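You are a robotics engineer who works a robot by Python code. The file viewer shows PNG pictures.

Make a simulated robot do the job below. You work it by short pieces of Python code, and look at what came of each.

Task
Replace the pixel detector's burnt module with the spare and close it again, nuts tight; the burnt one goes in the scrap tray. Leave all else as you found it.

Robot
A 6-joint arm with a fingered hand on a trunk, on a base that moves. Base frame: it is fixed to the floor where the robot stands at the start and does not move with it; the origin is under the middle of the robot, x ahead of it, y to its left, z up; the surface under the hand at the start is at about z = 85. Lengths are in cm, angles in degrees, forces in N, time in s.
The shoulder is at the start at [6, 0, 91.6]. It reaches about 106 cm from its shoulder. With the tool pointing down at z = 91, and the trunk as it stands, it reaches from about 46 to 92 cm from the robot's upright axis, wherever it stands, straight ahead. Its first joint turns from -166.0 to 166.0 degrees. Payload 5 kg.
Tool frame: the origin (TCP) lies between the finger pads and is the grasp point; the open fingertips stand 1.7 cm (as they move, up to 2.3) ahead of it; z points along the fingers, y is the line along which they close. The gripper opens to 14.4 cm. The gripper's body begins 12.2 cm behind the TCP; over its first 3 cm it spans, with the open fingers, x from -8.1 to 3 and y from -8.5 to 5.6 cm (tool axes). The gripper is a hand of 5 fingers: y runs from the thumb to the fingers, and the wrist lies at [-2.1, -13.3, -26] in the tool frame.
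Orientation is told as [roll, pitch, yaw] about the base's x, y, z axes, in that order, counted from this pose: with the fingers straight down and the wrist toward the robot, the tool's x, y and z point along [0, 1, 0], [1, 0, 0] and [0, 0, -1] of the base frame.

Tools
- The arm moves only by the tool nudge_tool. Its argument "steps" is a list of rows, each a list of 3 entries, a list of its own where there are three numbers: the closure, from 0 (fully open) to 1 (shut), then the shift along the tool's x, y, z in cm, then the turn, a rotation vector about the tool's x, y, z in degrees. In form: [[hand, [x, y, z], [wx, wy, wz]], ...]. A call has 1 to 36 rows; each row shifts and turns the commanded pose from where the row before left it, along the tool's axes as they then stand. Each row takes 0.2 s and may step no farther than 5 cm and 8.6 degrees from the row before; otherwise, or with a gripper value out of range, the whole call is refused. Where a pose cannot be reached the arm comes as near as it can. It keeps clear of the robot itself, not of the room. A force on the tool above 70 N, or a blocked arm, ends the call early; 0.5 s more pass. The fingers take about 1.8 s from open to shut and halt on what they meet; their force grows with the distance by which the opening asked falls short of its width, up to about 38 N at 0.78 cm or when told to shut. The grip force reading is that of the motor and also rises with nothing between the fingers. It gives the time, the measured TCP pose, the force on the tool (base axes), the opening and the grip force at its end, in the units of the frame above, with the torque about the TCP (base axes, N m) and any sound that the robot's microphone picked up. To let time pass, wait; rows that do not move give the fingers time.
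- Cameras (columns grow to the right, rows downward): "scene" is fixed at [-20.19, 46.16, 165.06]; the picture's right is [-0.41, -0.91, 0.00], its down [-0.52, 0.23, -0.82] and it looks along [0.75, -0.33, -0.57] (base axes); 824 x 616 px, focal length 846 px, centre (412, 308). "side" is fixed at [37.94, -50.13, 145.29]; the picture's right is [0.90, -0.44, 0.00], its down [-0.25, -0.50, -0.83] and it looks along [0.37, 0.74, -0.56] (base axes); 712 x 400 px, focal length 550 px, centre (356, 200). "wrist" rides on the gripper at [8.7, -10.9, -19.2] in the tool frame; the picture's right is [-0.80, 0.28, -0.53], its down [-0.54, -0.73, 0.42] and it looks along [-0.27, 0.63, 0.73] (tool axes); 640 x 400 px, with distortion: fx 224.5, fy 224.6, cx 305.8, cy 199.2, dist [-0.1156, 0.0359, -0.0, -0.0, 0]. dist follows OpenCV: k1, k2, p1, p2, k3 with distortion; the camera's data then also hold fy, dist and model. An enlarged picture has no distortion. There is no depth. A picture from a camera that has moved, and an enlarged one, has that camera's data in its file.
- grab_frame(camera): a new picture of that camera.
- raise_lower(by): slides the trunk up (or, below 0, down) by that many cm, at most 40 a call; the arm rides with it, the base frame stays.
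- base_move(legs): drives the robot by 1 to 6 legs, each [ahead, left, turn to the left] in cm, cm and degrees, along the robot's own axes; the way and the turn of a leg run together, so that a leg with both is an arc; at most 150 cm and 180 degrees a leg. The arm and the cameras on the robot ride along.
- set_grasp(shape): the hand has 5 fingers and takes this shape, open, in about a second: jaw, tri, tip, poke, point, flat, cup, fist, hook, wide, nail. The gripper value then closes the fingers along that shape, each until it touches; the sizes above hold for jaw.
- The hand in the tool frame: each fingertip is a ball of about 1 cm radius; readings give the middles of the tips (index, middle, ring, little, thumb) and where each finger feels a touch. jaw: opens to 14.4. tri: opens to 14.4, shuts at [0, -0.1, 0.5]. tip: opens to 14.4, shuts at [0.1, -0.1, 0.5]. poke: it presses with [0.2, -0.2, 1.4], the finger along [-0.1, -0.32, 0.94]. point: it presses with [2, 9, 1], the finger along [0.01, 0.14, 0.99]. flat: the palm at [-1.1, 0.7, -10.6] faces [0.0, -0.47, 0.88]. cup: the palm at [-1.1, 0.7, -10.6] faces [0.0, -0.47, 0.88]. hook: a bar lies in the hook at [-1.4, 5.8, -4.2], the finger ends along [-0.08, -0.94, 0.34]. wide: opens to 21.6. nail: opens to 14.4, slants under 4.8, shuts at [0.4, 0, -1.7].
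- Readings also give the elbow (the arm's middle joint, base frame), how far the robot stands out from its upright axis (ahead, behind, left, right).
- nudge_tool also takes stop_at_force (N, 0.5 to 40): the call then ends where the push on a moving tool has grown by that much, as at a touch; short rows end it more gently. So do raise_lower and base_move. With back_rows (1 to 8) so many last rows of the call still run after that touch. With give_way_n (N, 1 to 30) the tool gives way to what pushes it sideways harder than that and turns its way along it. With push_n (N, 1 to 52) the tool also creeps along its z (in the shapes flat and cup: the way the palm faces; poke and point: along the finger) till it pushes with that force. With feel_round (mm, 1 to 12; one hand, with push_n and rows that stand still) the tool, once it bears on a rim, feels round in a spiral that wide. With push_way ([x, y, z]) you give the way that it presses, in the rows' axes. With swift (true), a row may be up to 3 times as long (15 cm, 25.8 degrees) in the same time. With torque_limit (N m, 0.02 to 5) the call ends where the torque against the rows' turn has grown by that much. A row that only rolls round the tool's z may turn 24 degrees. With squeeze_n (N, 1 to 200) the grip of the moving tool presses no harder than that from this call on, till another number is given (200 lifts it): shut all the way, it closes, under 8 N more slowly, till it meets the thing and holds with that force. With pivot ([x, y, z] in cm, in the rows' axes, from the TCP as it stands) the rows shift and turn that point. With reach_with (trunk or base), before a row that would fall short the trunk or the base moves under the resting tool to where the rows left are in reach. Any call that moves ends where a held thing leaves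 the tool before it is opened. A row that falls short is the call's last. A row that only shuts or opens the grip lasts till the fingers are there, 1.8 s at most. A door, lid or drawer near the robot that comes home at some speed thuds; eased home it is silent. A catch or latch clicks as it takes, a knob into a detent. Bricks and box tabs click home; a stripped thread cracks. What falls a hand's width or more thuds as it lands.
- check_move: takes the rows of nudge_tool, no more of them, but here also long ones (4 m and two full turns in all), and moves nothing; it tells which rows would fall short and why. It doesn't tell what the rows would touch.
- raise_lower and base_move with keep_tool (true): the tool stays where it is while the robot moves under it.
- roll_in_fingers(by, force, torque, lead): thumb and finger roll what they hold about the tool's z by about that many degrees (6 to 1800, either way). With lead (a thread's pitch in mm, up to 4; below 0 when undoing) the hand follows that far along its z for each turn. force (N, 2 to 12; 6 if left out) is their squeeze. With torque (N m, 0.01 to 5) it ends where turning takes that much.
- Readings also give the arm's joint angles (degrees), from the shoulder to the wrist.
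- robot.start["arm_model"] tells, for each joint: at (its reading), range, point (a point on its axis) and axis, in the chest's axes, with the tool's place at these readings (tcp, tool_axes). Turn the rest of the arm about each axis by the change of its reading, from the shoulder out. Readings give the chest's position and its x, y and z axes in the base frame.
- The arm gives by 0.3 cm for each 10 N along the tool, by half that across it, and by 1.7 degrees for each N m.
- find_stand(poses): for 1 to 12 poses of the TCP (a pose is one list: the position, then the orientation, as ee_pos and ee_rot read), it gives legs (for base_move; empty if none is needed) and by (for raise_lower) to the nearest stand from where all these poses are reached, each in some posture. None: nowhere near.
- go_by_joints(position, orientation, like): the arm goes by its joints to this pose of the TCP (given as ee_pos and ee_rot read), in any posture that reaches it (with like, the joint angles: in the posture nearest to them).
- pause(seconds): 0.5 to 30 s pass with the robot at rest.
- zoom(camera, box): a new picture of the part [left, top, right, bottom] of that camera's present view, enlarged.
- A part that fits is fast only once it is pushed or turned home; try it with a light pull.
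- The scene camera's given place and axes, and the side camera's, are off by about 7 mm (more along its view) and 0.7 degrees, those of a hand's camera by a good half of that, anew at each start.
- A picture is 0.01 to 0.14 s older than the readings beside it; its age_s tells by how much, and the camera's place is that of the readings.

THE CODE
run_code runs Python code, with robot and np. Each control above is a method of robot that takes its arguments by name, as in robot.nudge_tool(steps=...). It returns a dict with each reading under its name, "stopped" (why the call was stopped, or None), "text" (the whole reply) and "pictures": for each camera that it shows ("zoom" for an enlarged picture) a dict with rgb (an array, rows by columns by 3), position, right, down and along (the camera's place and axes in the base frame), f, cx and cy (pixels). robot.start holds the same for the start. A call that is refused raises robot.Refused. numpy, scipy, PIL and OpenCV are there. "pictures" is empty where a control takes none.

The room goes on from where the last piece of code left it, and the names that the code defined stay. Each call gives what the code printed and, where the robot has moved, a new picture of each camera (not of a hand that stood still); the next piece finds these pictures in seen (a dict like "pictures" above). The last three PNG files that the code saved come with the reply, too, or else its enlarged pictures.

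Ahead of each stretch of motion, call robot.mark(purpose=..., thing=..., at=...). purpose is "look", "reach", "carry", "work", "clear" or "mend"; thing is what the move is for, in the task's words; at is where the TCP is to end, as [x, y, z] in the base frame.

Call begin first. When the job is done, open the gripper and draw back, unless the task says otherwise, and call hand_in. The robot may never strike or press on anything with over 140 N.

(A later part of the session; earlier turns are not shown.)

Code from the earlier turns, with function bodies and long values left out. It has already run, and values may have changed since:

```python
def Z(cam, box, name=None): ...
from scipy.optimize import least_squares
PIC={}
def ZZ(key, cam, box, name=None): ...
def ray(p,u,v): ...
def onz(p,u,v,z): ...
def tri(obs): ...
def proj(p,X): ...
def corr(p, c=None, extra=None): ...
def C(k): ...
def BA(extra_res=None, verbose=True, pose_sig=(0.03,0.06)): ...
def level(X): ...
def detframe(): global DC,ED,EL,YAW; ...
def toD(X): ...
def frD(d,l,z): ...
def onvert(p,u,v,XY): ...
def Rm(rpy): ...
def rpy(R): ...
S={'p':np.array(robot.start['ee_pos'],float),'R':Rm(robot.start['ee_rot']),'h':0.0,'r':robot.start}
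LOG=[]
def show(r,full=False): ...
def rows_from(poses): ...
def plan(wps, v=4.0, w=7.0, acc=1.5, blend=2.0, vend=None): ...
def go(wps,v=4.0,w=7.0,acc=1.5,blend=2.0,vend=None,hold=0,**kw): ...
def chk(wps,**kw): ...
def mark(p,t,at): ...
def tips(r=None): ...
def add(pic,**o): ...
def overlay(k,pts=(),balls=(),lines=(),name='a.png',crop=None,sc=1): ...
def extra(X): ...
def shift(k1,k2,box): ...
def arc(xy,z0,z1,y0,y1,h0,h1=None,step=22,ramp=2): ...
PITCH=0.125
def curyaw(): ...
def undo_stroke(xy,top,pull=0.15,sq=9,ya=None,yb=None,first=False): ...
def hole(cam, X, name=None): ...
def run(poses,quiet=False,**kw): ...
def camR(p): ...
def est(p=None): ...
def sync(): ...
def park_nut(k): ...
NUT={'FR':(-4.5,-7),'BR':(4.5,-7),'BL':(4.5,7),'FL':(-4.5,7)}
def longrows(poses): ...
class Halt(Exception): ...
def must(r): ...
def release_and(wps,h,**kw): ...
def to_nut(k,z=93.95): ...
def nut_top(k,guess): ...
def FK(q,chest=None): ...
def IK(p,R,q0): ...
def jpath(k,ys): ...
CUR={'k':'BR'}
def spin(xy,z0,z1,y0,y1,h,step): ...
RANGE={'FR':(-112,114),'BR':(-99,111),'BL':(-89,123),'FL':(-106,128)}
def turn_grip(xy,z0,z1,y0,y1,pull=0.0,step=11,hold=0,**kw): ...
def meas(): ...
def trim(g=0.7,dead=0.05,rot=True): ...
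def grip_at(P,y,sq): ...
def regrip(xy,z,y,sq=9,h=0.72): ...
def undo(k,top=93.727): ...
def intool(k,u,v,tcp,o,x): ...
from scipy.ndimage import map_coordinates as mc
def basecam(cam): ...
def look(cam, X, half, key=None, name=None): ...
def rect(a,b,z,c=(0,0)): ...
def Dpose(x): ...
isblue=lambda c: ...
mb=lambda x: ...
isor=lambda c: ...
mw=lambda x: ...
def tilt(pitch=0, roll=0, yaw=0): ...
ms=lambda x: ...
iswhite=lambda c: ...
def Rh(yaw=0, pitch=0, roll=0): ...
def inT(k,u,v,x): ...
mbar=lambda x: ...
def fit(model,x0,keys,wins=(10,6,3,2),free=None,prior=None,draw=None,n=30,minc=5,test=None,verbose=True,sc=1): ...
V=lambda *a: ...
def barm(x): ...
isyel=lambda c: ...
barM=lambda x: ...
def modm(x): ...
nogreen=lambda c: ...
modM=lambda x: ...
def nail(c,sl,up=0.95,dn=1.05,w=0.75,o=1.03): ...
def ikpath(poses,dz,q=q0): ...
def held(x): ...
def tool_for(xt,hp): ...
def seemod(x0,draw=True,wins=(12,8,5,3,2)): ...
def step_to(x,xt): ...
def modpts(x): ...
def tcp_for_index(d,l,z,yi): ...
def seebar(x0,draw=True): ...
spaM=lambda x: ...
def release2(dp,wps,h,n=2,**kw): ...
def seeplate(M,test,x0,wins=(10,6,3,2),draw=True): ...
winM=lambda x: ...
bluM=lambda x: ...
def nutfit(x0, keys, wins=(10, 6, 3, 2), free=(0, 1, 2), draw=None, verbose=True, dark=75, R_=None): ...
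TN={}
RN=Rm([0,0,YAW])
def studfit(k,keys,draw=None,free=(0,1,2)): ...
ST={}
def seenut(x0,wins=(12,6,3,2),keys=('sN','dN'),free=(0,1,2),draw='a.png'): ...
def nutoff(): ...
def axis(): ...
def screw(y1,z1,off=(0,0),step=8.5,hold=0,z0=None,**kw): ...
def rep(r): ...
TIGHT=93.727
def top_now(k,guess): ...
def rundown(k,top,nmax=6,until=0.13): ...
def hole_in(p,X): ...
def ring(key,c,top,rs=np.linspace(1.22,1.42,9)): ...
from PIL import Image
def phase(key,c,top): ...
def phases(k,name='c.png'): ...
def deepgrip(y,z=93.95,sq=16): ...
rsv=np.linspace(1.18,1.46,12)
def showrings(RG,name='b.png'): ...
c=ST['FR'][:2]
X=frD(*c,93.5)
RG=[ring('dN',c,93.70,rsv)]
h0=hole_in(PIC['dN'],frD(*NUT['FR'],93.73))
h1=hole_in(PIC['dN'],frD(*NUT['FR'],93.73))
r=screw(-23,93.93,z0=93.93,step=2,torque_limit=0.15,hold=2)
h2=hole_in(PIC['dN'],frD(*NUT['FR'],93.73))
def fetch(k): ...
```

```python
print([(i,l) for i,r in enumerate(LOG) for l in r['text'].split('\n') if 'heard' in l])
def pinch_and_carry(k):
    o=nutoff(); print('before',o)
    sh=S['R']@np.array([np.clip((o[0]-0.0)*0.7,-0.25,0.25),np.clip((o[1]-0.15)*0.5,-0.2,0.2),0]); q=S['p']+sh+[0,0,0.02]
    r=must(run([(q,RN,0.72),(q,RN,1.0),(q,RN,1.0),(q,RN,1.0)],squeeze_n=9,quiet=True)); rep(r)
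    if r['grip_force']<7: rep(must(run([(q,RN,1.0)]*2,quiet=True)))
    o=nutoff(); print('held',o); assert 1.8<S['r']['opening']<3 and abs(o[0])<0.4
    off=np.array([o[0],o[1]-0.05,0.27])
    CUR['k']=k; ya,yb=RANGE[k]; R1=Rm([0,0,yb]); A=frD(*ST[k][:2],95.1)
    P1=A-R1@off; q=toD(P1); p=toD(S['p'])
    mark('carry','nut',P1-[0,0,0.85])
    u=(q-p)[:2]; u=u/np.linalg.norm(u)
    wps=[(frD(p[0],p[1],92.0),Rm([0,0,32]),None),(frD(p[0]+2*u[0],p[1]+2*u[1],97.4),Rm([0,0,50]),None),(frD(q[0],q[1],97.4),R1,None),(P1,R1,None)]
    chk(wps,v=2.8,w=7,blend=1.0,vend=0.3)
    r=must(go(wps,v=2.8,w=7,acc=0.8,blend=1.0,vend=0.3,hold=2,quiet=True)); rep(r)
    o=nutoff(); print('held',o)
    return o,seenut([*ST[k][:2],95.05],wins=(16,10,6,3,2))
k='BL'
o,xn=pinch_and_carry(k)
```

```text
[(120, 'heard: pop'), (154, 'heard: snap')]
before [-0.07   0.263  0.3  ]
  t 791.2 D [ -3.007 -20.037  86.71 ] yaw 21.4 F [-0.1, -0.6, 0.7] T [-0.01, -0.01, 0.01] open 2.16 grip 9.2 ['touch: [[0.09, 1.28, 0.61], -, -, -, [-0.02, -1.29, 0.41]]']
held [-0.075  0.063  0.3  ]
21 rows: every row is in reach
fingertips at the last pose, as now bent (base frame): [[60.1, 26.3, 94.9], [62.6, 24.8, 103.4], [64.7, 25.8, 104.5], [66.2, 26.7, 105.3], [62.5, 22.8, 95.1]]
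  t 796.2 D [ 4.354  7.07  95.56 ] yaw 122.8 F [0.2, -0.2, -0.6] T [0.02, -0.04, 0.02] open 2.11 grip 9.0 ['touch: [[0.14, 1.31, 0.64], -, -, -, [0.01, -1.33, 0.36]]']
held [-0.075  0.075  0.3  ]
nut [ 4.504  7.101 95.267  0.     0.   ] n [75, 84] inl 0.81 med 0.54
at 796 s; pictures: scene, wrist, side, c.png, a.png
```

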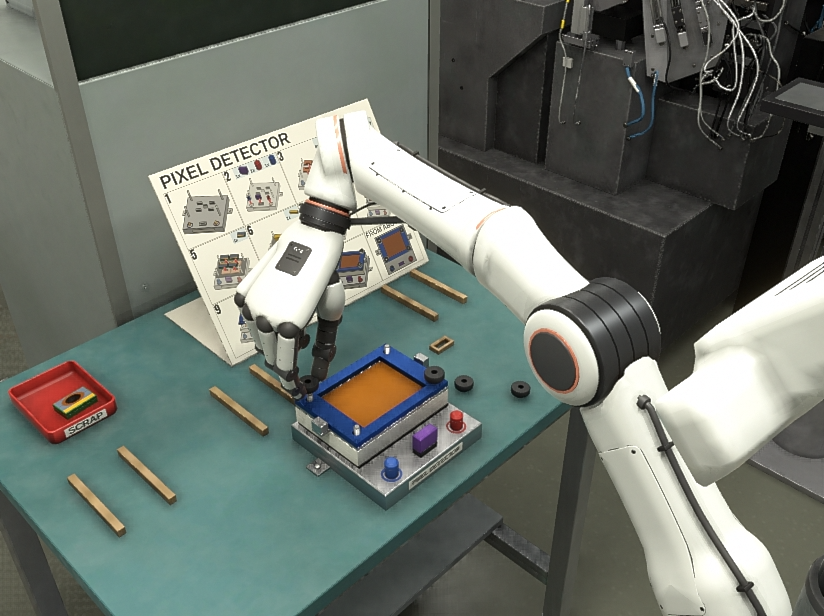

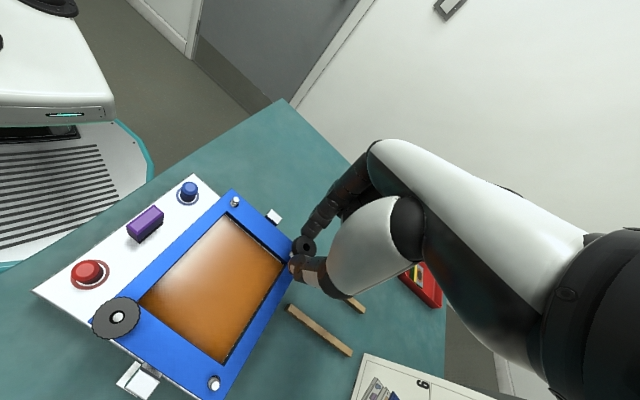

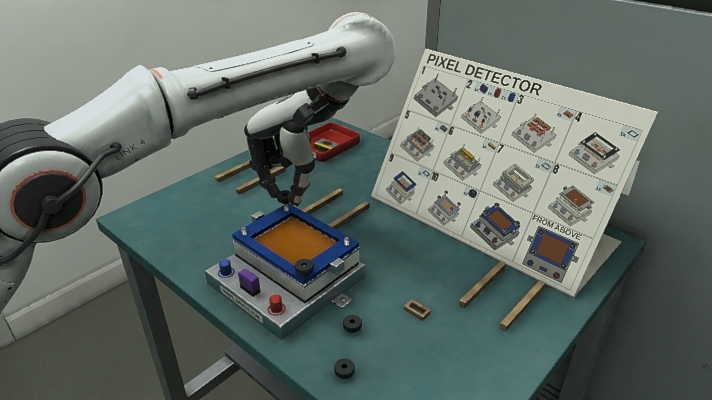

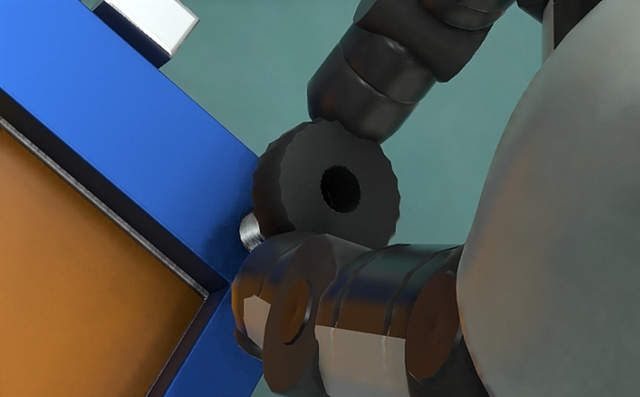

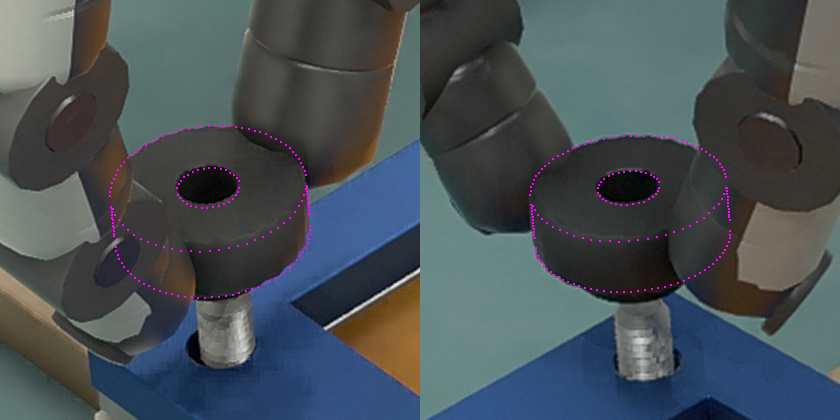

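```python
def seat(k,xn):
    for it in range(3):
        e=np.array(ST[k][:2])-xn[:2]; p=toD(S['p'])
        if xn[2]<94.95 and np.linalg.norm(e)<0.1: break
        dz=min(0,94.87-xn[2])
        must(go([(frD(p[0]+0.8*e[0],p[1]+0.8*e[1],p[2]+dz),None,None)],v=0.2,acc=0.2,stop_at_force=2.5,hold=1,quiet=True)); rep(S['r'])
        xn=seenut([*ST[k][:2],xn[2]+dz],wins=(16,10,6,3,2))
    else: return xn
    dz=94.13-xn[2]
    r=go([(frD(p[0]+0.8*e[0],p[1]+0.8*e[1],p[2]-0.05),None,None),(frD(p[0]+0.8*e[0],p[1]+0.8*e[1],p[2]+dz),None,None)],v=0.14,acc=0.2,blend=0.03,stop_at_force=3,hold=2,quiet=True); rep(r)
    xn=seenut([*ST[k][:2],94.25],wins=(20,12,6,3,2)); print(r.get('mean force'),toD(S['p']),hole_in(PIC['sN'],frD(*NUT[k],94.23)),hole_in(PIC['dN'],frD(*NUT[k],94.23)))
    return xn
xn=seat(k,xn)
```

```text
t 797.2 D [ 4.408  7.016 95.15 ] yaw 122.8 F [0.3, 0.0, -0.2] T [0.01, 0.02, -0.01] open 2.11 grip 8.7 ['touch: [[0.09, 1.31, 0.65], -, -, -, [0.02, -1.31, 0.35]]']
nut [ 4.51   7.054 94.899  0.     0.   ] n [72, 85] inl 0.79 med 0.59
  t 799.0 D [ 4.426  7.062 94.49 ] yaw 122.8 F [1.1, -0.7, 2.5] T [0.0, -0.02, 0.0] open 2.11 grip 9.3 ['touch: [[0.07, 1.23, 0.6], -, -, -, [0.03, -1.34, 0.43]]']
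nut [ 4.486  7.018 94.207  0.     0.   ] n [64, 82] inl 0.77 med 0.68
[0.71, -1.34, 2.57] [ 4.399  6.924 94.203] (94.249, 27.7, np.float64(0.0)) (94.245, 22.4, np.float64(-0.5))
at 799 s; pictures: scene, wrist, side, c.png, a.png
```

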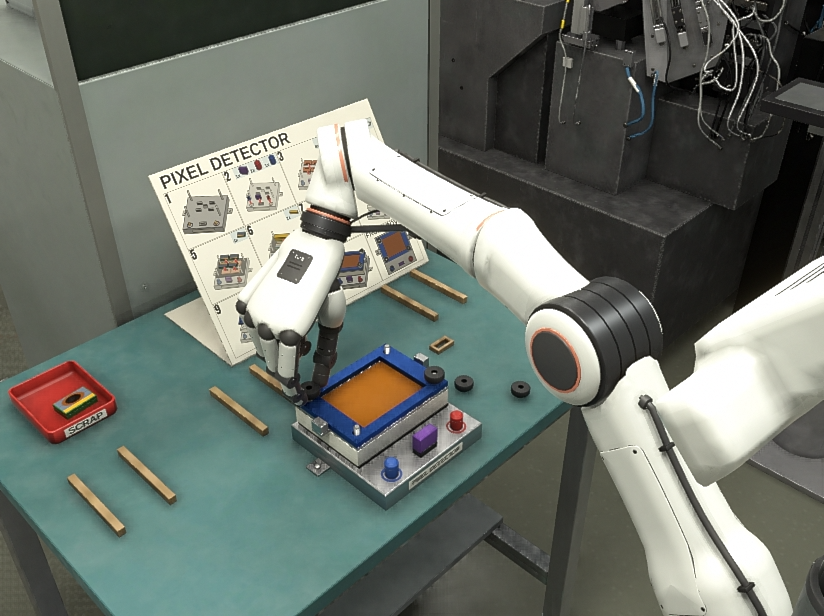

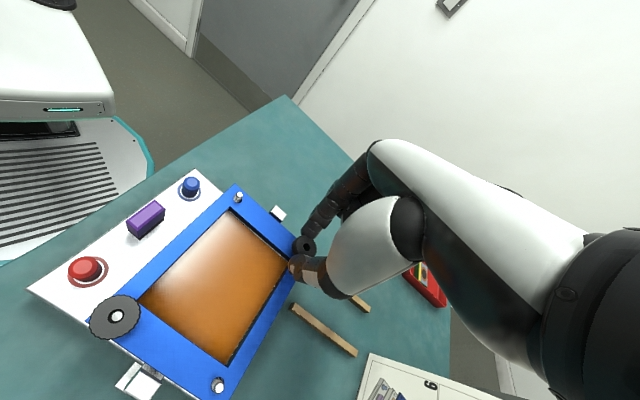

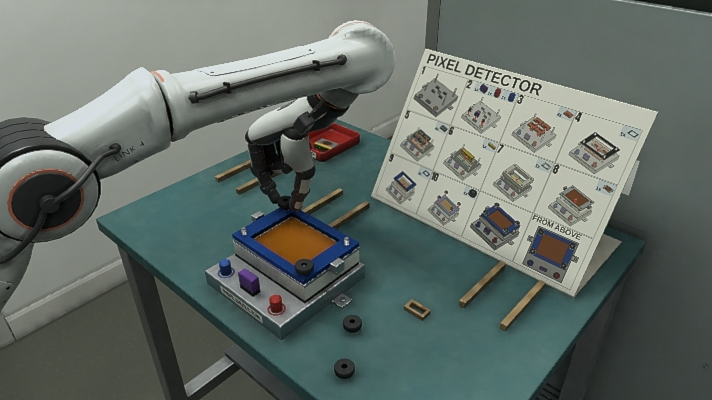

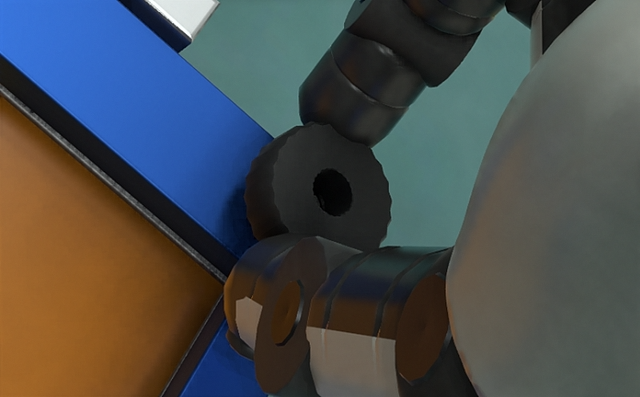

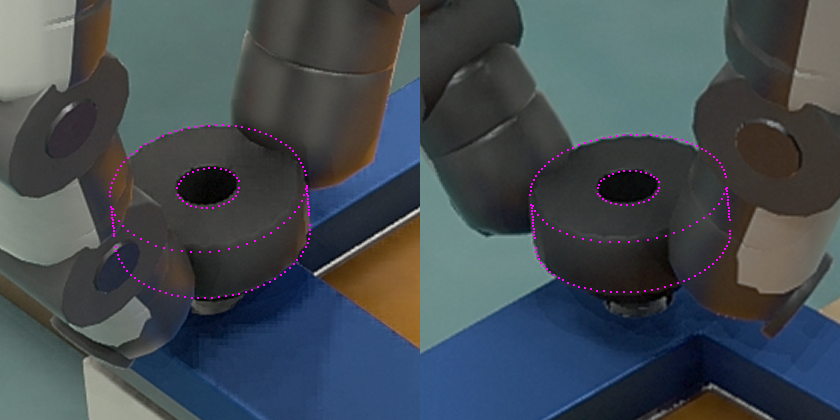

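```python
RAW0={'FR':93.741,'BR':93.74,'BL':93.752,'FL':93.755}
def height(k,guess,name=None):
    X=frD(*NUT[k],guess); look('scene',X,3,key='sN',name=name); look('side',X,3,key='dN')
    return hole_in(PIC['sN'],X),hole_in(PIC['dN'],X)
def first(k,o,z0,z1):
    ya,yb=RANGE[k]; mark('work','nut',frD(*ST[k][:2],94.0))
    r=screw(ya,z1,off=(o[0],o[1]-0.06),z0=z0,torque_limit=0.2); rep(r); CUR['ang']=yb-curyaw()
    print(CUR['ang'],'expect',round(RAW0[k]+0.5-PITCH*CUR['ang']/360,3),height(k,94.17,'a.png')); return r
r=first(k,o,94.25,94.28)
```

```text
t 805.0 D [ 4.668  7.074 94.34 ] yaw -89.0 F [-0.6, -3.2, 2.5] T [-0.07, 0.01, 0.01] open 2.01 grip 8.7 ['touch: [[0.03, 1.43, 0.66], -, -, -, [0.13, -1.23, 0.42]]']
212.0 expect 94.178 ((94.201, 46.8, np.float64(0.0)), (94.252, 13.3, np.float64(4.0)))
at 805 s; pictures: scene, wrist, side, a.png
```

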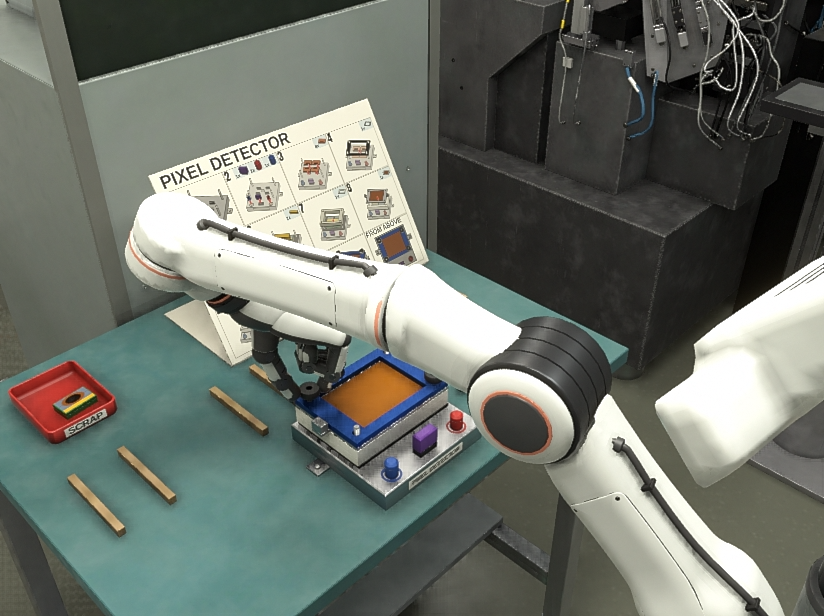

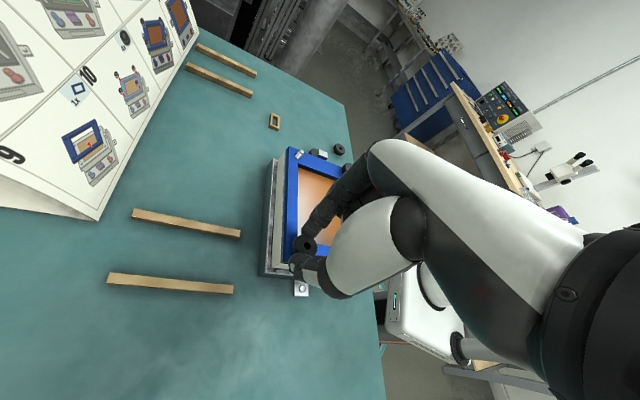

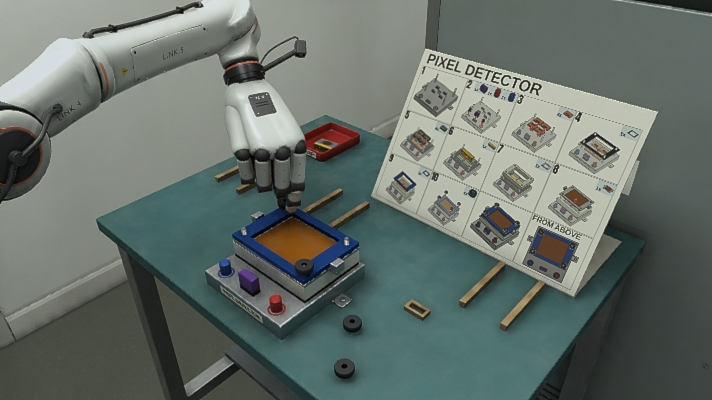

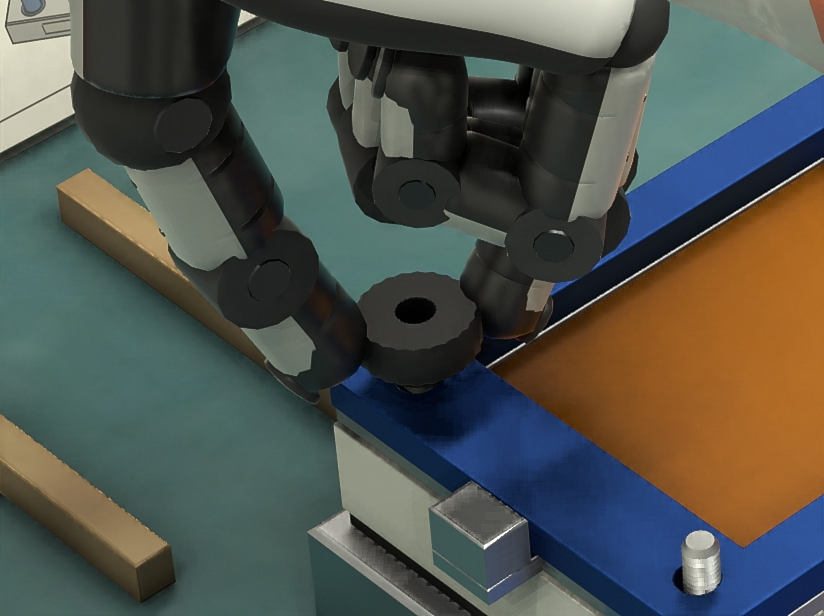

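```python
def rundown(k,rem,nmax=6,last=0.0):
    # rem: height still to go; whole strokes while more than a stroke is left
    CUR['k']=k; xy=axis(); ya,yb=RANGE[k]; drop=PITCH*(yb-ya)/360; r=S['r']
    for i in range(nmax):
        if rem<drop+last: break
        z=max(94.24,TIGHT+rem+0.22)
        regrip(xy,z,yb)
        if S['r']['grip_force']<5: must(run([(S['p'],S['R'],1.0)],quiet=True))
        r=screw(ya,max(94.22,z-drop),z0=z,torque_limit=0.15); rep(r); CUR['ang']+=yb-curyaw()
        a,b=height(k,RAW0[k]+rem-drop,'a.png'); t=a[0]-RAW0[k] if a and a[1]>25 else None
        print(i,'ang',CUR['ang'],'expect %.3f'%(rem-drop),'seen',t,a,b)
        if r['stopped']: return rem,r
        if t is not None and t>rem-drop+0.045: print('slip?'); return t,r
        rem=rem-drop if t is None else (rem-drop+t)/2
    return rem,r
rem,r=rundown(k,0.445,nmax=5); print(rem)
```

```text
regrip e [ 0.01  0.16 -0.01] F [0.5, -0.2, 0.3] open 2.15 grip 4.2
  t 818.6 D [ 4.571  7.048 94.32 ] yaw -89.2 F [-0.2, -2.5, -0.4] T [-0.05, -0.02, 0.0] open 2.25 grip 9.2 ['touch: [[-0.1, 1.47, 0.59], -, -, -, [0.09, -1.18, 0.37]]']
0 ang 424.0 expect 0.371 seen 0.37700000000000955 (94.129, 46.4, np.float64(0.0)) (94.122, 18.2, np.float64(4.0))
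   regrip e [0.1  0.1  0.13] F [1.1, -0.4, 0.8] open 2.01 grip 9.3
  t 831.4 D [ 4.432  7.049 94.35 ] yaw -89.0 F [0.9, -2.3, 0.4] T [-0.03, -0.02, 0.05] open 1.98 grip 9.0 ['touch: [[0.18, 1.25, 0.56], -, -, -, [0.0, -1.33, 0.47]]']
1 ang 636.0 expect 0.301 seen 0.3119999999999976 (94.064, 46.1, np.float64(0.0)) (94.044, 19.2, np.float64(4.0))
   regrip e [-0.02  0.14 -0.01] F [-1.2, -1.2, 0.0] open 2.0 grip 8.9
  t 844.4 D [ 4.512  7.007 94.35 ] yaw -88.8 F [-1.6, -2.7, 0.0] T [-0.05, -0.03, -0.01] open 1.87 grip 9.0 ['touch: [[0.0, 1.28, 0.62], -, -, -, [0.14, -1.3, 0.47]]']
2 ang 848.0 expect 0.233 seen 0.23499999999999943 (93.987, 46.9, np.float64(0.0)) (94.097, 16.0, np.float64(4.0))
   regrip e [-0.05 -0.03  0.09] F [-0.8, 0.5, 0.1] open 2.49 grip 9.7
  t 857.8 D [ 4.326  7.081 94.25 ] yaw -88.9 F [1.1, -1.8, 0.6] T [0.03, -0.03, 0.02] open 2.51 grip 6.8 ['touch: [[-0.05, 1.4, 0.57], -, -, -, [0.12, -1.39, 0.58]]']
3 ang 1060.0 expect 0.160 seen 0.16600000000001103 (93.918, 45.8, np.float64(0.0)) (93.954, 20.5, np.float64(4.0))
   regrip e [ 0.05 -0.03  0.11] F [-0.8, 2.5, -0.1] open 2.24 grip 9.1
  t 870.7 D [ 4.508  6.89  94.21 ] yaw -88.8 F [-1.4, -3.2, 1.8] T [-0.01, 0.02, 0.03] open 2.16 grip 9.3 ['touch: [[0.1, 1.33, 0.59], -, -, -, [-0.01, -1.3, 0.52]]']
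4 ang 1272.0 expect 0.090 seen 0.09499999999999886 (93.847, 47.4, np.float64(0.0)) (93.757, 13.6, np.float64(-2.0))
0.09225173611111337
at 871 s; pictures: scene, wrist, side, a.png
```

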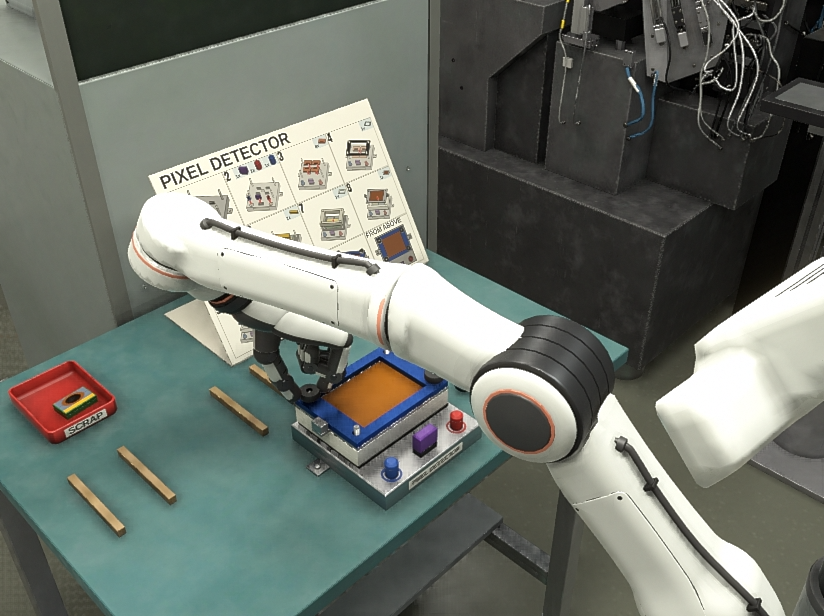

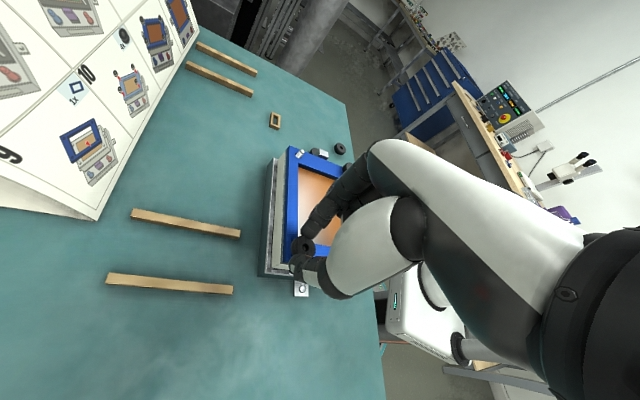

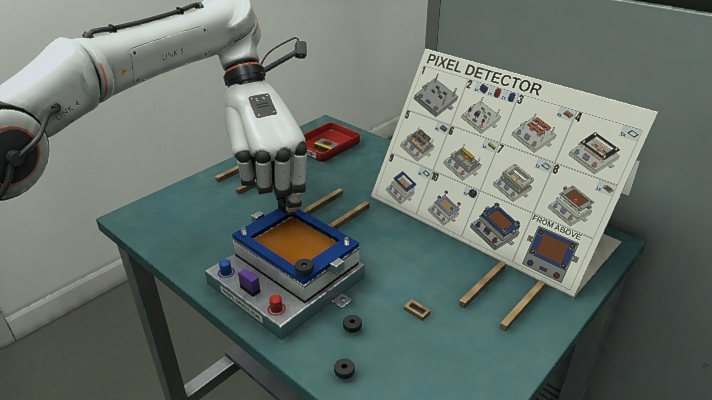

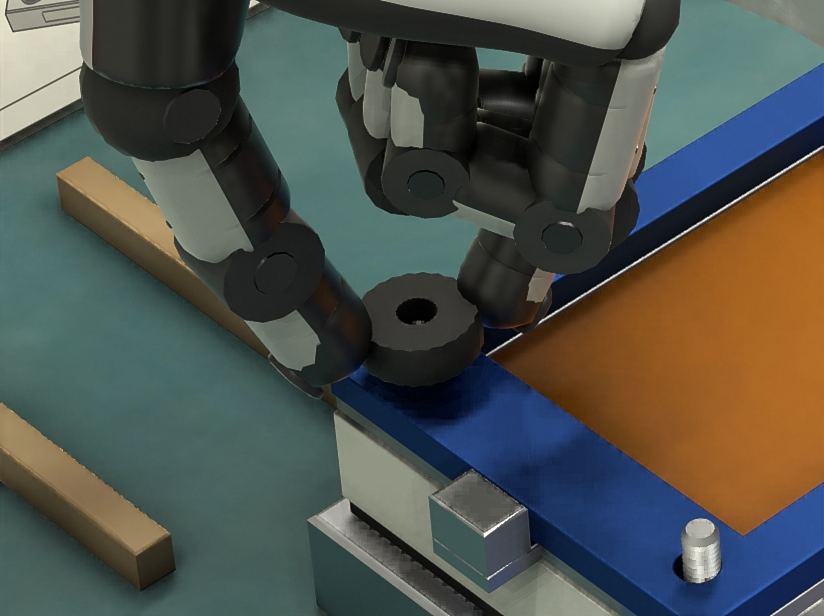

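```python
rem,r=rundown(k,0.094,nmax=1); print(rem)
r=deepgrip(123,z=94.0,sq=16)
y0=curyaw()
r=screw(-22,93.98,z0=94.0,step=5,torque_limit=0.09,stop_at_force=15); rep(r)
print('turned',y0-curyaw(),height(k,93.76,'a.png'))
look('wrist',frD(*ST[k][:2],93.5),3,key='wN',name='c.png')
```

```text
regrip e [ 0.01  0.07 -0.08] F [-1.3, 1.7, 1.0] open 2.11 grip 9.4
  t 884.3 D [ 4.462  6.801 94.33 ] yaw -88.8 F [0.2, -5.0, 1.7] T [-0.02, 0.01, 0.04] open 2.06 grip 8.7 ['touch: [[-0.02, 1.26, 0.79], -, -, -, [0.18, -1.39, 0.76]]']
0 ang 1484.0 expect 0.020 seen 0.018000000000000682 (93.77, 46.2, np.float64(0.0)) (93.696, 12.0, np.float64(-1.5))
0.019194444444444785
  t 890.5 D [ 4.399  6.912 94.   ] yaw 123.4 F [-0.6, 1.4, -0.3] T [-0.03, -0.03, 0.01] open 4.03 grip 0.1 []
  t 892.6 D [ 4.384  6.875 93.97 ] yaw 123.4 F [-0.8, -0.5, -0.1] T [0.05, 0.0, 0.04] open 2.37 grip 15.9 ['touch: [[-0.13, 1.52, 0.45], -, -, -, [-0.16, -1.39, 0.41]]']
t 896.4 pos [61.32, 24.4, 93.95] D [ 4.391  6.893 93.95 ] rot [0.0, 0.2, 57.2] F [0.6, -2.8, -0.1] T [0.0, -0.01, 0.14] open 2.22 grip 15.9 stopped stopped in row 15: the torque grew by the amount asked; the commanded pose is now the measured one
   | touch: [[-0.01, 1.28, 0.46], -, -, -, [-0.1, -1.36, 0.42]]
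   | joints allow a turn about the tool's z of: [160.0, -80.0]
   | stopped in row 15: the torque grew by the amount asked; the commanded pose is now the measured one
   err [-0.044 -0.164 -0.03 ]
  t 896.4 D [ 4.391  6.893 93.95 ] yaw 57.2 F [0.6, -2.8, -0.1] T [0.0, -0.01, 0.14] open 2.22 grip 15.9 ['touch: [[-0.01, 1.28, 0.46], -, -, -, [-0.1, -1.36, 0.42]]']
turned 65.87358822267518 ((93.721, 31.4, np.float64(0.0)), (93.964, 18.4, np.float64(-3.0)))
at 896 s; pictures: scene, wrist, side, a.png, c.png
```

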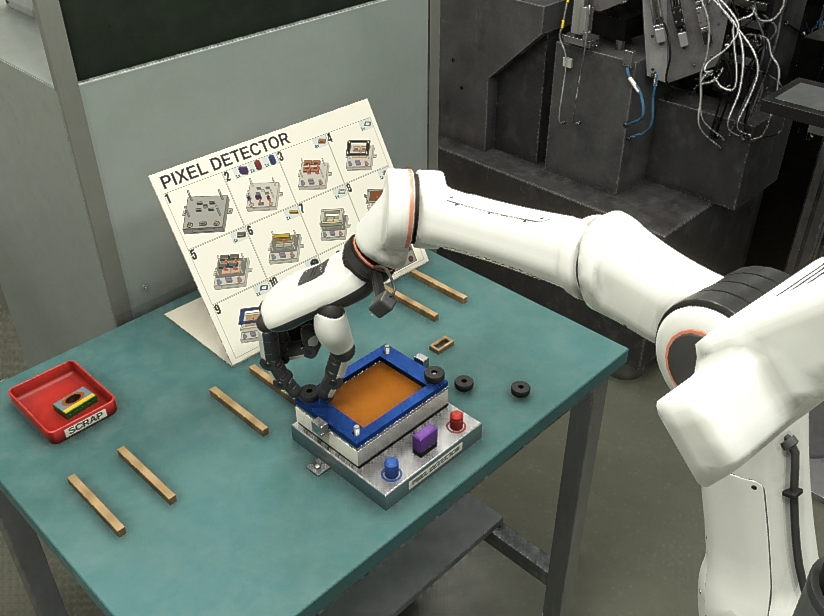

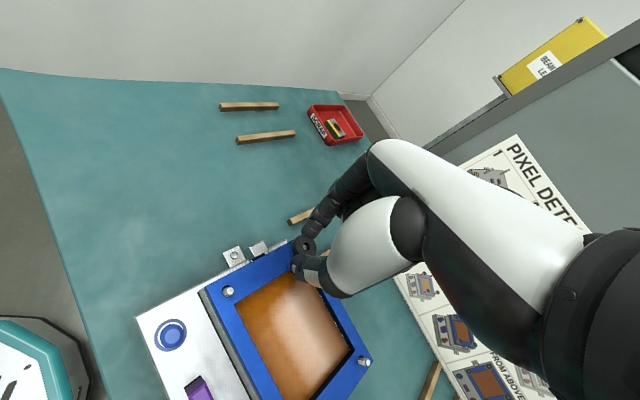

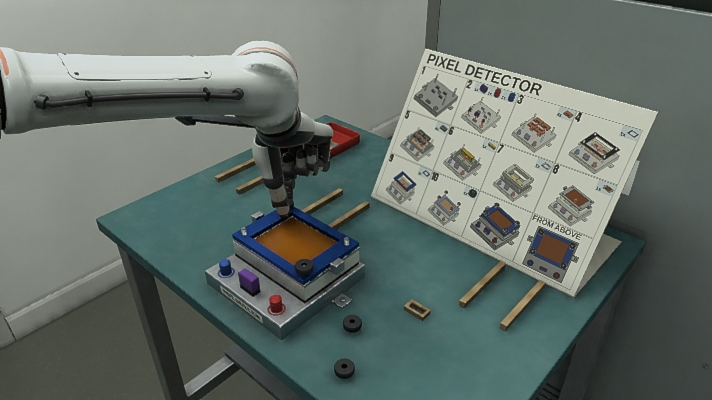

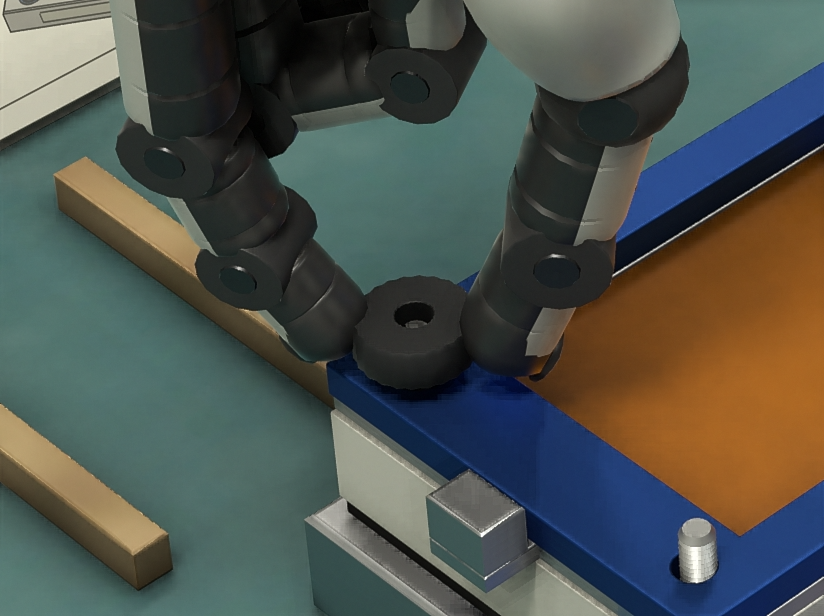

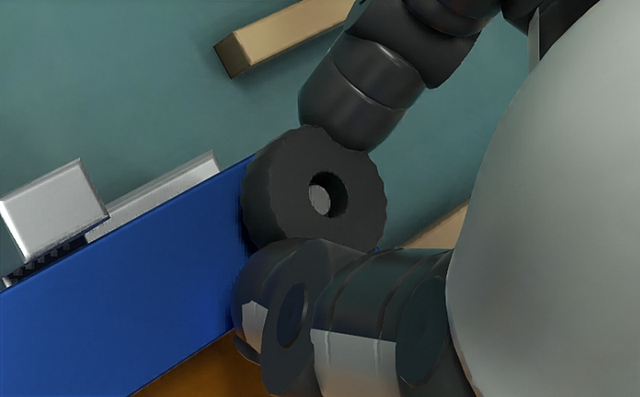

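```python
g=robot.grab_frame(camera='side'); print([x for x in g.keys()])
def torq(n=3):
    t=[S['r']['torque'][2]]+[robot.pause(seconds=0.5)['torque'][2] for i in range(n)]; return round(float(np.mean(t)),3),t
c=ST[k][:2]; X=frD(*c,93.5)
def ringnow():
    look('scene',X,3,key='sN'); x=nutfit([*c,93.70],['sN'],wins=(6,3,2),free=(0,1),verbose=False); return ring('sN',x[:2],93.72,rsv)
RG=[ringnow()]; print(curyaw(),torq(2))
for i in range(2):
    r=screw(curyaw()-6,93.97,step=2,torque_limit=0.15,hold=1,stop_at_force=15); rep(r); RG.append(ringnow()); t=torq(2); print(curyaw(),t,hole_in(PIC['sN'],frD(*NUT[k],93.75)))
    if t[0]>0.22 or r['stopped']: break
showrings(RG)
```

```text
['stopped', 'text', 'taken', 'pictures']
57.126411777324826 (0.147, [0.14, 0.15, 0.15])
  t 898.7 D [ 4.442  6.884 93.93 ] yaw 51.4 F [-0.1, -4.3, -0.1] T [0.01, 0.04, 0.14] open 2.44 grip 15.7 ['touch: [[-0.12, 1.31, 0.49], -, -, -, [0.11, -1.23, 0.4]]']
51.126411777324826 (0.173, [0.14, 0.2, 0.18]) (93.711, 30.4, np.float64(0.0))
  t 900.9 D [ 4.38   6.919 93.94 ] yaw 45.1 F [1.9, -2.5, -0.9] T [-0.01, 0.0, 0.24] open 2.46 grip 15.7 ['touch: [[-0.07, 1.35, 0.45], -, -, -, [0.12, -1.27, 0.37]]']
45.126411777324826 (0.207, [0.24, 0.19, 0.19]) (93.711, 30.4, np.float64(0.0))
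at 902 s; pictures: scene, wrist, side, b.png
```

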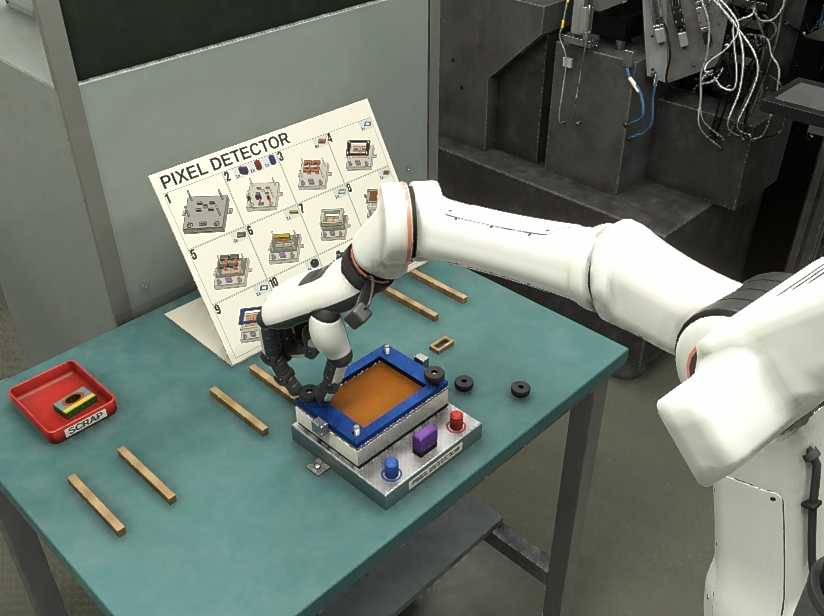

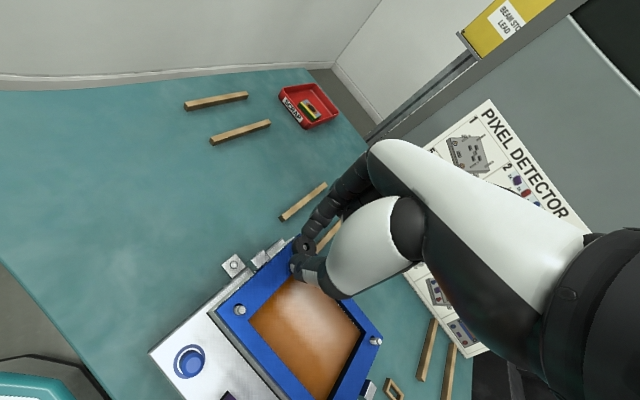

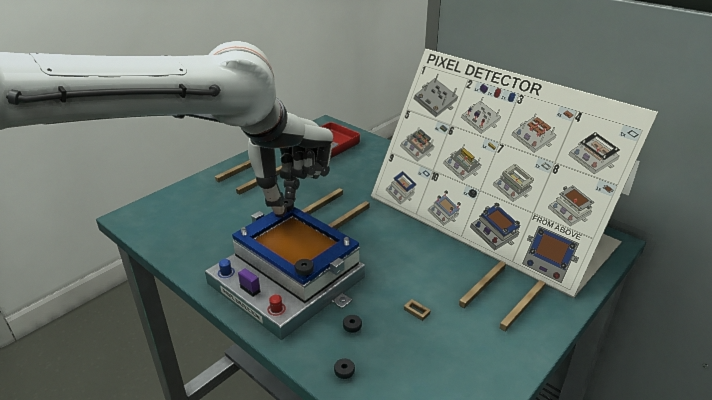

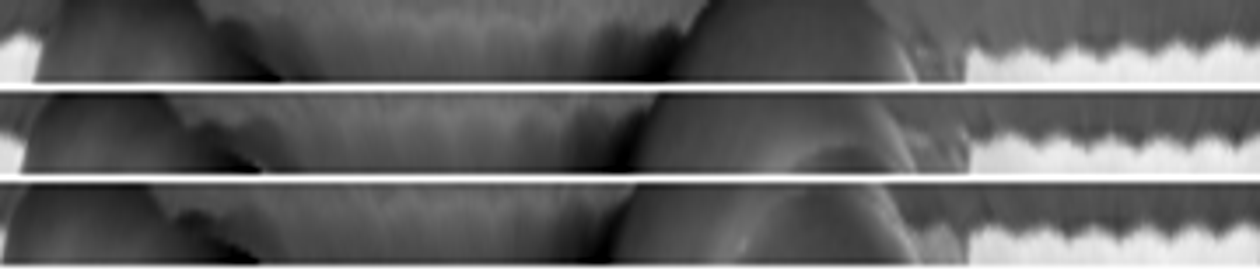

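```python
def warp(key,c,half=1.9,n=190):
    # resample onto the unzoomed camera's pixel grid about the nut
    q=C(key); b=basecam(PIC[key]['cam']); X0=frD(*c,93.3); s=np.linspace(-half,half,n)
    Pts=X0+s[None,:,None]*np.array(b['right'])+s[:,None,None]*np.array(b['down'])
    uv=proj(q,Pts.reshape(-1,3)); g=PIC[key]['rgb'].astype(np.float32)
    return np.stack([mc(g[...,i],[uv[:,1],uv[:,0]],order=3,mode='nearest').reshape(n,n) for i in range(3)],-1)
from scipy.ndimage import shift as nshift, gaussian_filter
def reg(A,B,mask):
    a=gaussian_filter(A.mean(-1),0.8); b=gaussian_filter(B.mean(-1),0.8)
    f=lambda p:((nshift(b,(-p[0],-p[1]),order=3,mode='nearest')*p[2]+p[3]-a)[mask])
    return least_squares(f,[0,0,1,0],x_scale=[1,1,0.1,5],diff_step=None,loss='soft_l1',f_scale=3).x
def compare(k,keys,ref,name=None):
    c=ST[k][:2]; W={x:warp(x,c) for x in keys+[ref]}; b=basecam(PIC[ref]['cam']); dn=np.array(b['down']); rt=np.array(b['right']); n=190; sc=3.8/189
    yy,xx=np.mgrid[:n,:n]; yy=(yy-94.5)*sc; xx=(xx-94.5)*sc; dz=-dn[2]; view=frD(*c,93.5)-b['position']; el=abs(view[2])/np.linalg.norm(view)
    cy=-0.43*dz; rr=np.hypot(xx,(yy-cy)/el)
    bore=(rr>0.3)&(rr<0.6)&(yy<cy); rim=(rr>1.15)&(rr<1.6)&(yy<cy-0.35)
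    for x in keys:
        print(k,x,'dz bore %.4f rim %.4f'%tuple(-reg(W[ref],W[x],m)[0]*sc/dz for m in(bore,rim)),' dx %.4f'%(reg(W[ref],W[x],bore)[1]*sc))
    if name: Image.fromarray(np.clip(np.concatenate([W[x] for x in [ref]+keys],1)*1.8,0,255).astype(np.uint8)).resize((380*(len(keys)+1),380),Image.BICUBIC).save(name)
look('scene',frD(*ST['FR'][:2],93.5),3,key='sFR2'); look('side',frD(*ST['FR'][:2],93.5),3,key='dFR2')
compare('FR',['s8','sFR1','sFR2'],'s2','a.png')
compare('FR',['d1','dFR2'],'d7','b.png')
```

```text
FR s8 dz bore -0.0015 rim -0.0000  dx -0.0005
FR sFR1 dz bore -0.0041 rim -0.0000  dx -0.0018
FR sFR2 dz bore -0.0160 rim -0.0194  dx 0.0012
FR d1 dz bore 0.0010 rim 0.0012  dx 0.0081
FR dFR2 dz bore -0.0231 rim -0.0229  dx 0.0117
at 902 s; pictures: a.png, b.png
```

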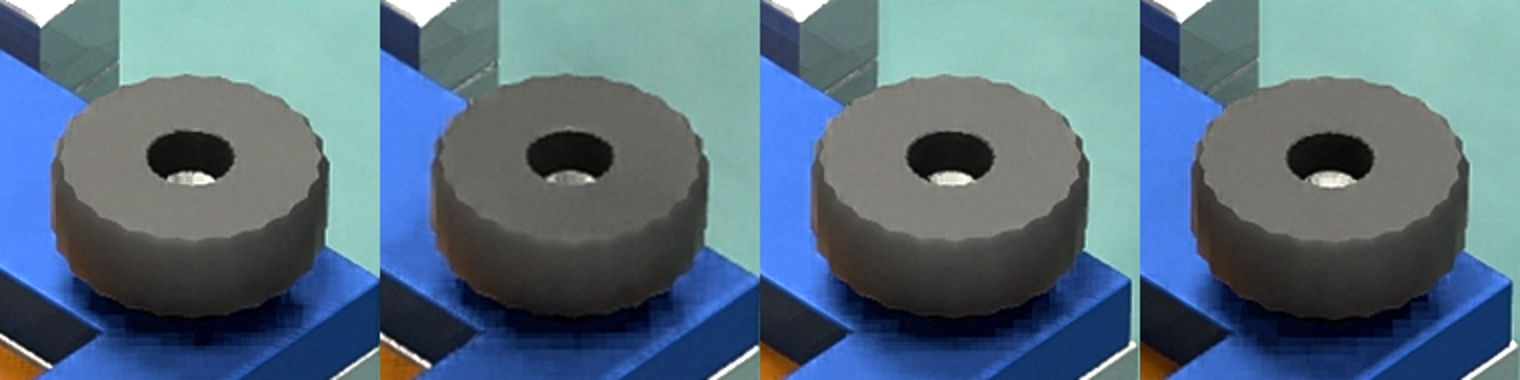

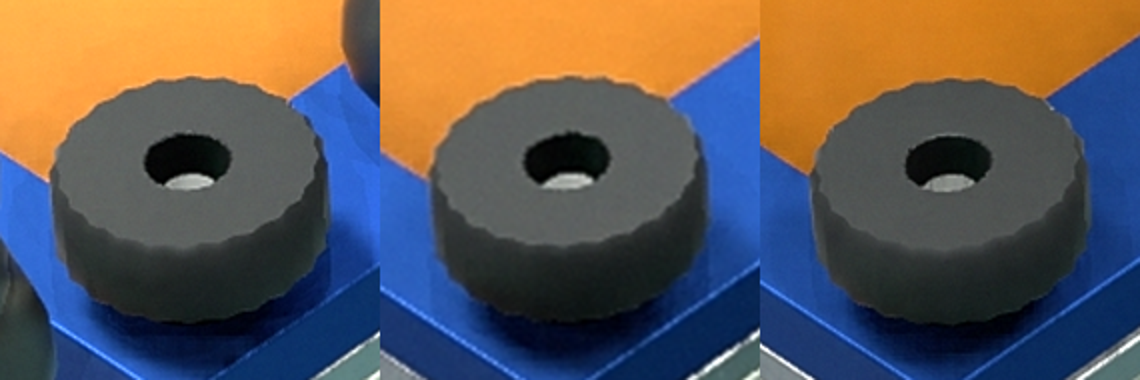

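```python
A=PIC['sFR1']['rgb'].astype(np.float32); B=PIC['sFR2']['rgb'].astype(np.float32); print(PIC['sFR1']['cx'],PIC['sFR2']['cx'],PIC['sFR1']['cy'],PIC['sFR2']['cy'])
def regbox(b):
    a=A[b[1]-10:b[3]+10,b[0]-10:b[2]+10]; c=B[b[1]-10:b[3]+10,b[0]-10:b[2]+10]; m=np.zeros(a.shape[:2],bool); m[10:-10,10:-10]=1
    return np.round(reg(a,c,m)[:2],2)
for nm,b in dict(BRstud=(120,138,152,170),frameBR=(60,125,115,175),frameInner=(70,200,120,235),frameFRcorner=(480,350,505,385),tab=(295,185,345,215),tablenut=(540,320,650,400),red=(505,530,595,580),base=(560,520,705,612),holder=(400,85,520,150),studtop=(405,308,430,320),nutfar=(400,262,470,290)).items(): print(nm,'dy,dx px',regbox(b))
showrings([ring(x,ST['FR'][:2],93.72,rsv) for x in('s2','sFR1','sFR2')],'b.png')
Image.fromarray(np.clip(128+2*(B*A.mean()/B.mean()-A),0,255).astype(np.uint8)).save('a.png')
```

```text
283.4 283.4 -77.7 -77.7
BRstud dy,dx px [-0.03  0.11]
frameBR dy,dx px [-0.17  2.01]
frameInner dy,dx px [0.32 0.88]
frameFRcorner dy,dx px [0.52 0.27]
tab dy,dx px [0.1 1.1]
tablenut dy,dx px [-0.06  0.1 ]
red dy,dx px [0.   0.03]
base dy,dx px [-0.09 -0.08]
holder dy,dx px [0.03 0.18]
studtop dy,dx px [ 0.11 -0.11]
nutfar dy,dx px [ 0.34 -1.54]
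at 902 s; pictures: b.png, a.png
```

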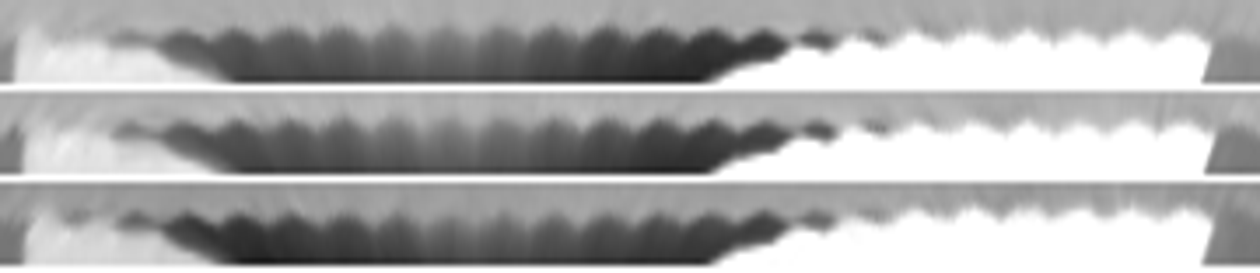

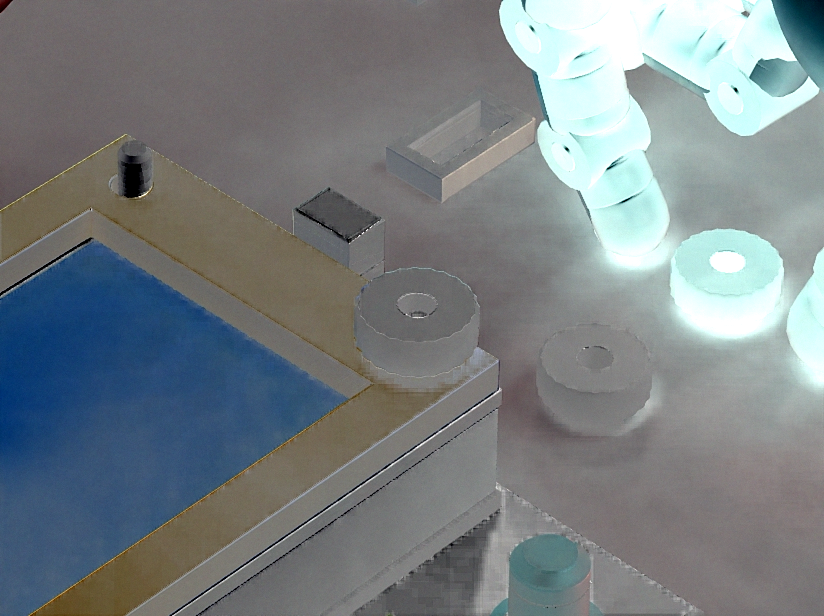

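```python
r=screw(curyaw()-4.5,93.97,step=2,torque_limit=0.1,hold=1,stop_at_force=15); rep(r); print(torq(2))
k='BR'
fetch(k)
look('scene',frD(*ST['BL'][:2],93.5),3,key='sBL1',name='a.png'); look('scene',frD(*ST['FR'][:2],93.5),3,key='sFR3')
compare('BL',['sBL1'],'s1'); compare('FR',['sFR3'],'s2')
showrings([ring(x,ST['BL'][:2],93.72,rsv) for x in('s1','sBL1')],'b.png')
```

```text
t 903.0 D [ 4.393  6.925 93.95 ] yaw 41.0 F [0.0, -4.8, 0.2] T [-0.01, 0.01, 0.23] open 2.46 grip 16.4 ['touch: [[0.01, 1.27, 0.55], -, -, -, [0.1, -1.3, 0.45]]']
(0.213, [0.23, 0.2, 0.21])
t 906.8 pos [61.21, 24.39, 96.41] D [ 4.286  6.924 96.41 ] rot [-0.1, 0.2, 40.4] F [0.4, 0.4, 0.1] T [0.0, 0.01, 0.0] open 4.35 grip 0.0 stopped None
   | joints allow a turn about the tool's z of: [140.0, -90.0]
   err [-0.154 -0.174  0.11 ]
(array([-0.12,  0.04,  0.03]), array([ 0.07, -0.27, -0.05]))
  t 911.7 D [ -9.83  -19.609  87.   ] yaw 21.6 F [0.4, 0.1, 0.3] T [-0.03, -0.01, 0.0] open 4.35 grip 0.2 []
at [ -9.851 -19.628  86.984] want [ -9.776 -19.673  86.87 ]
BL sBL1 dz bore -0.0022 rim 0.0000  dx 0.0023
FR sFR3 dz bore -0.0046 rim -0.0013  dx 0.0009
at 912 s; pictures: scene, wrist, side, c.png, a.png, b.png
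```

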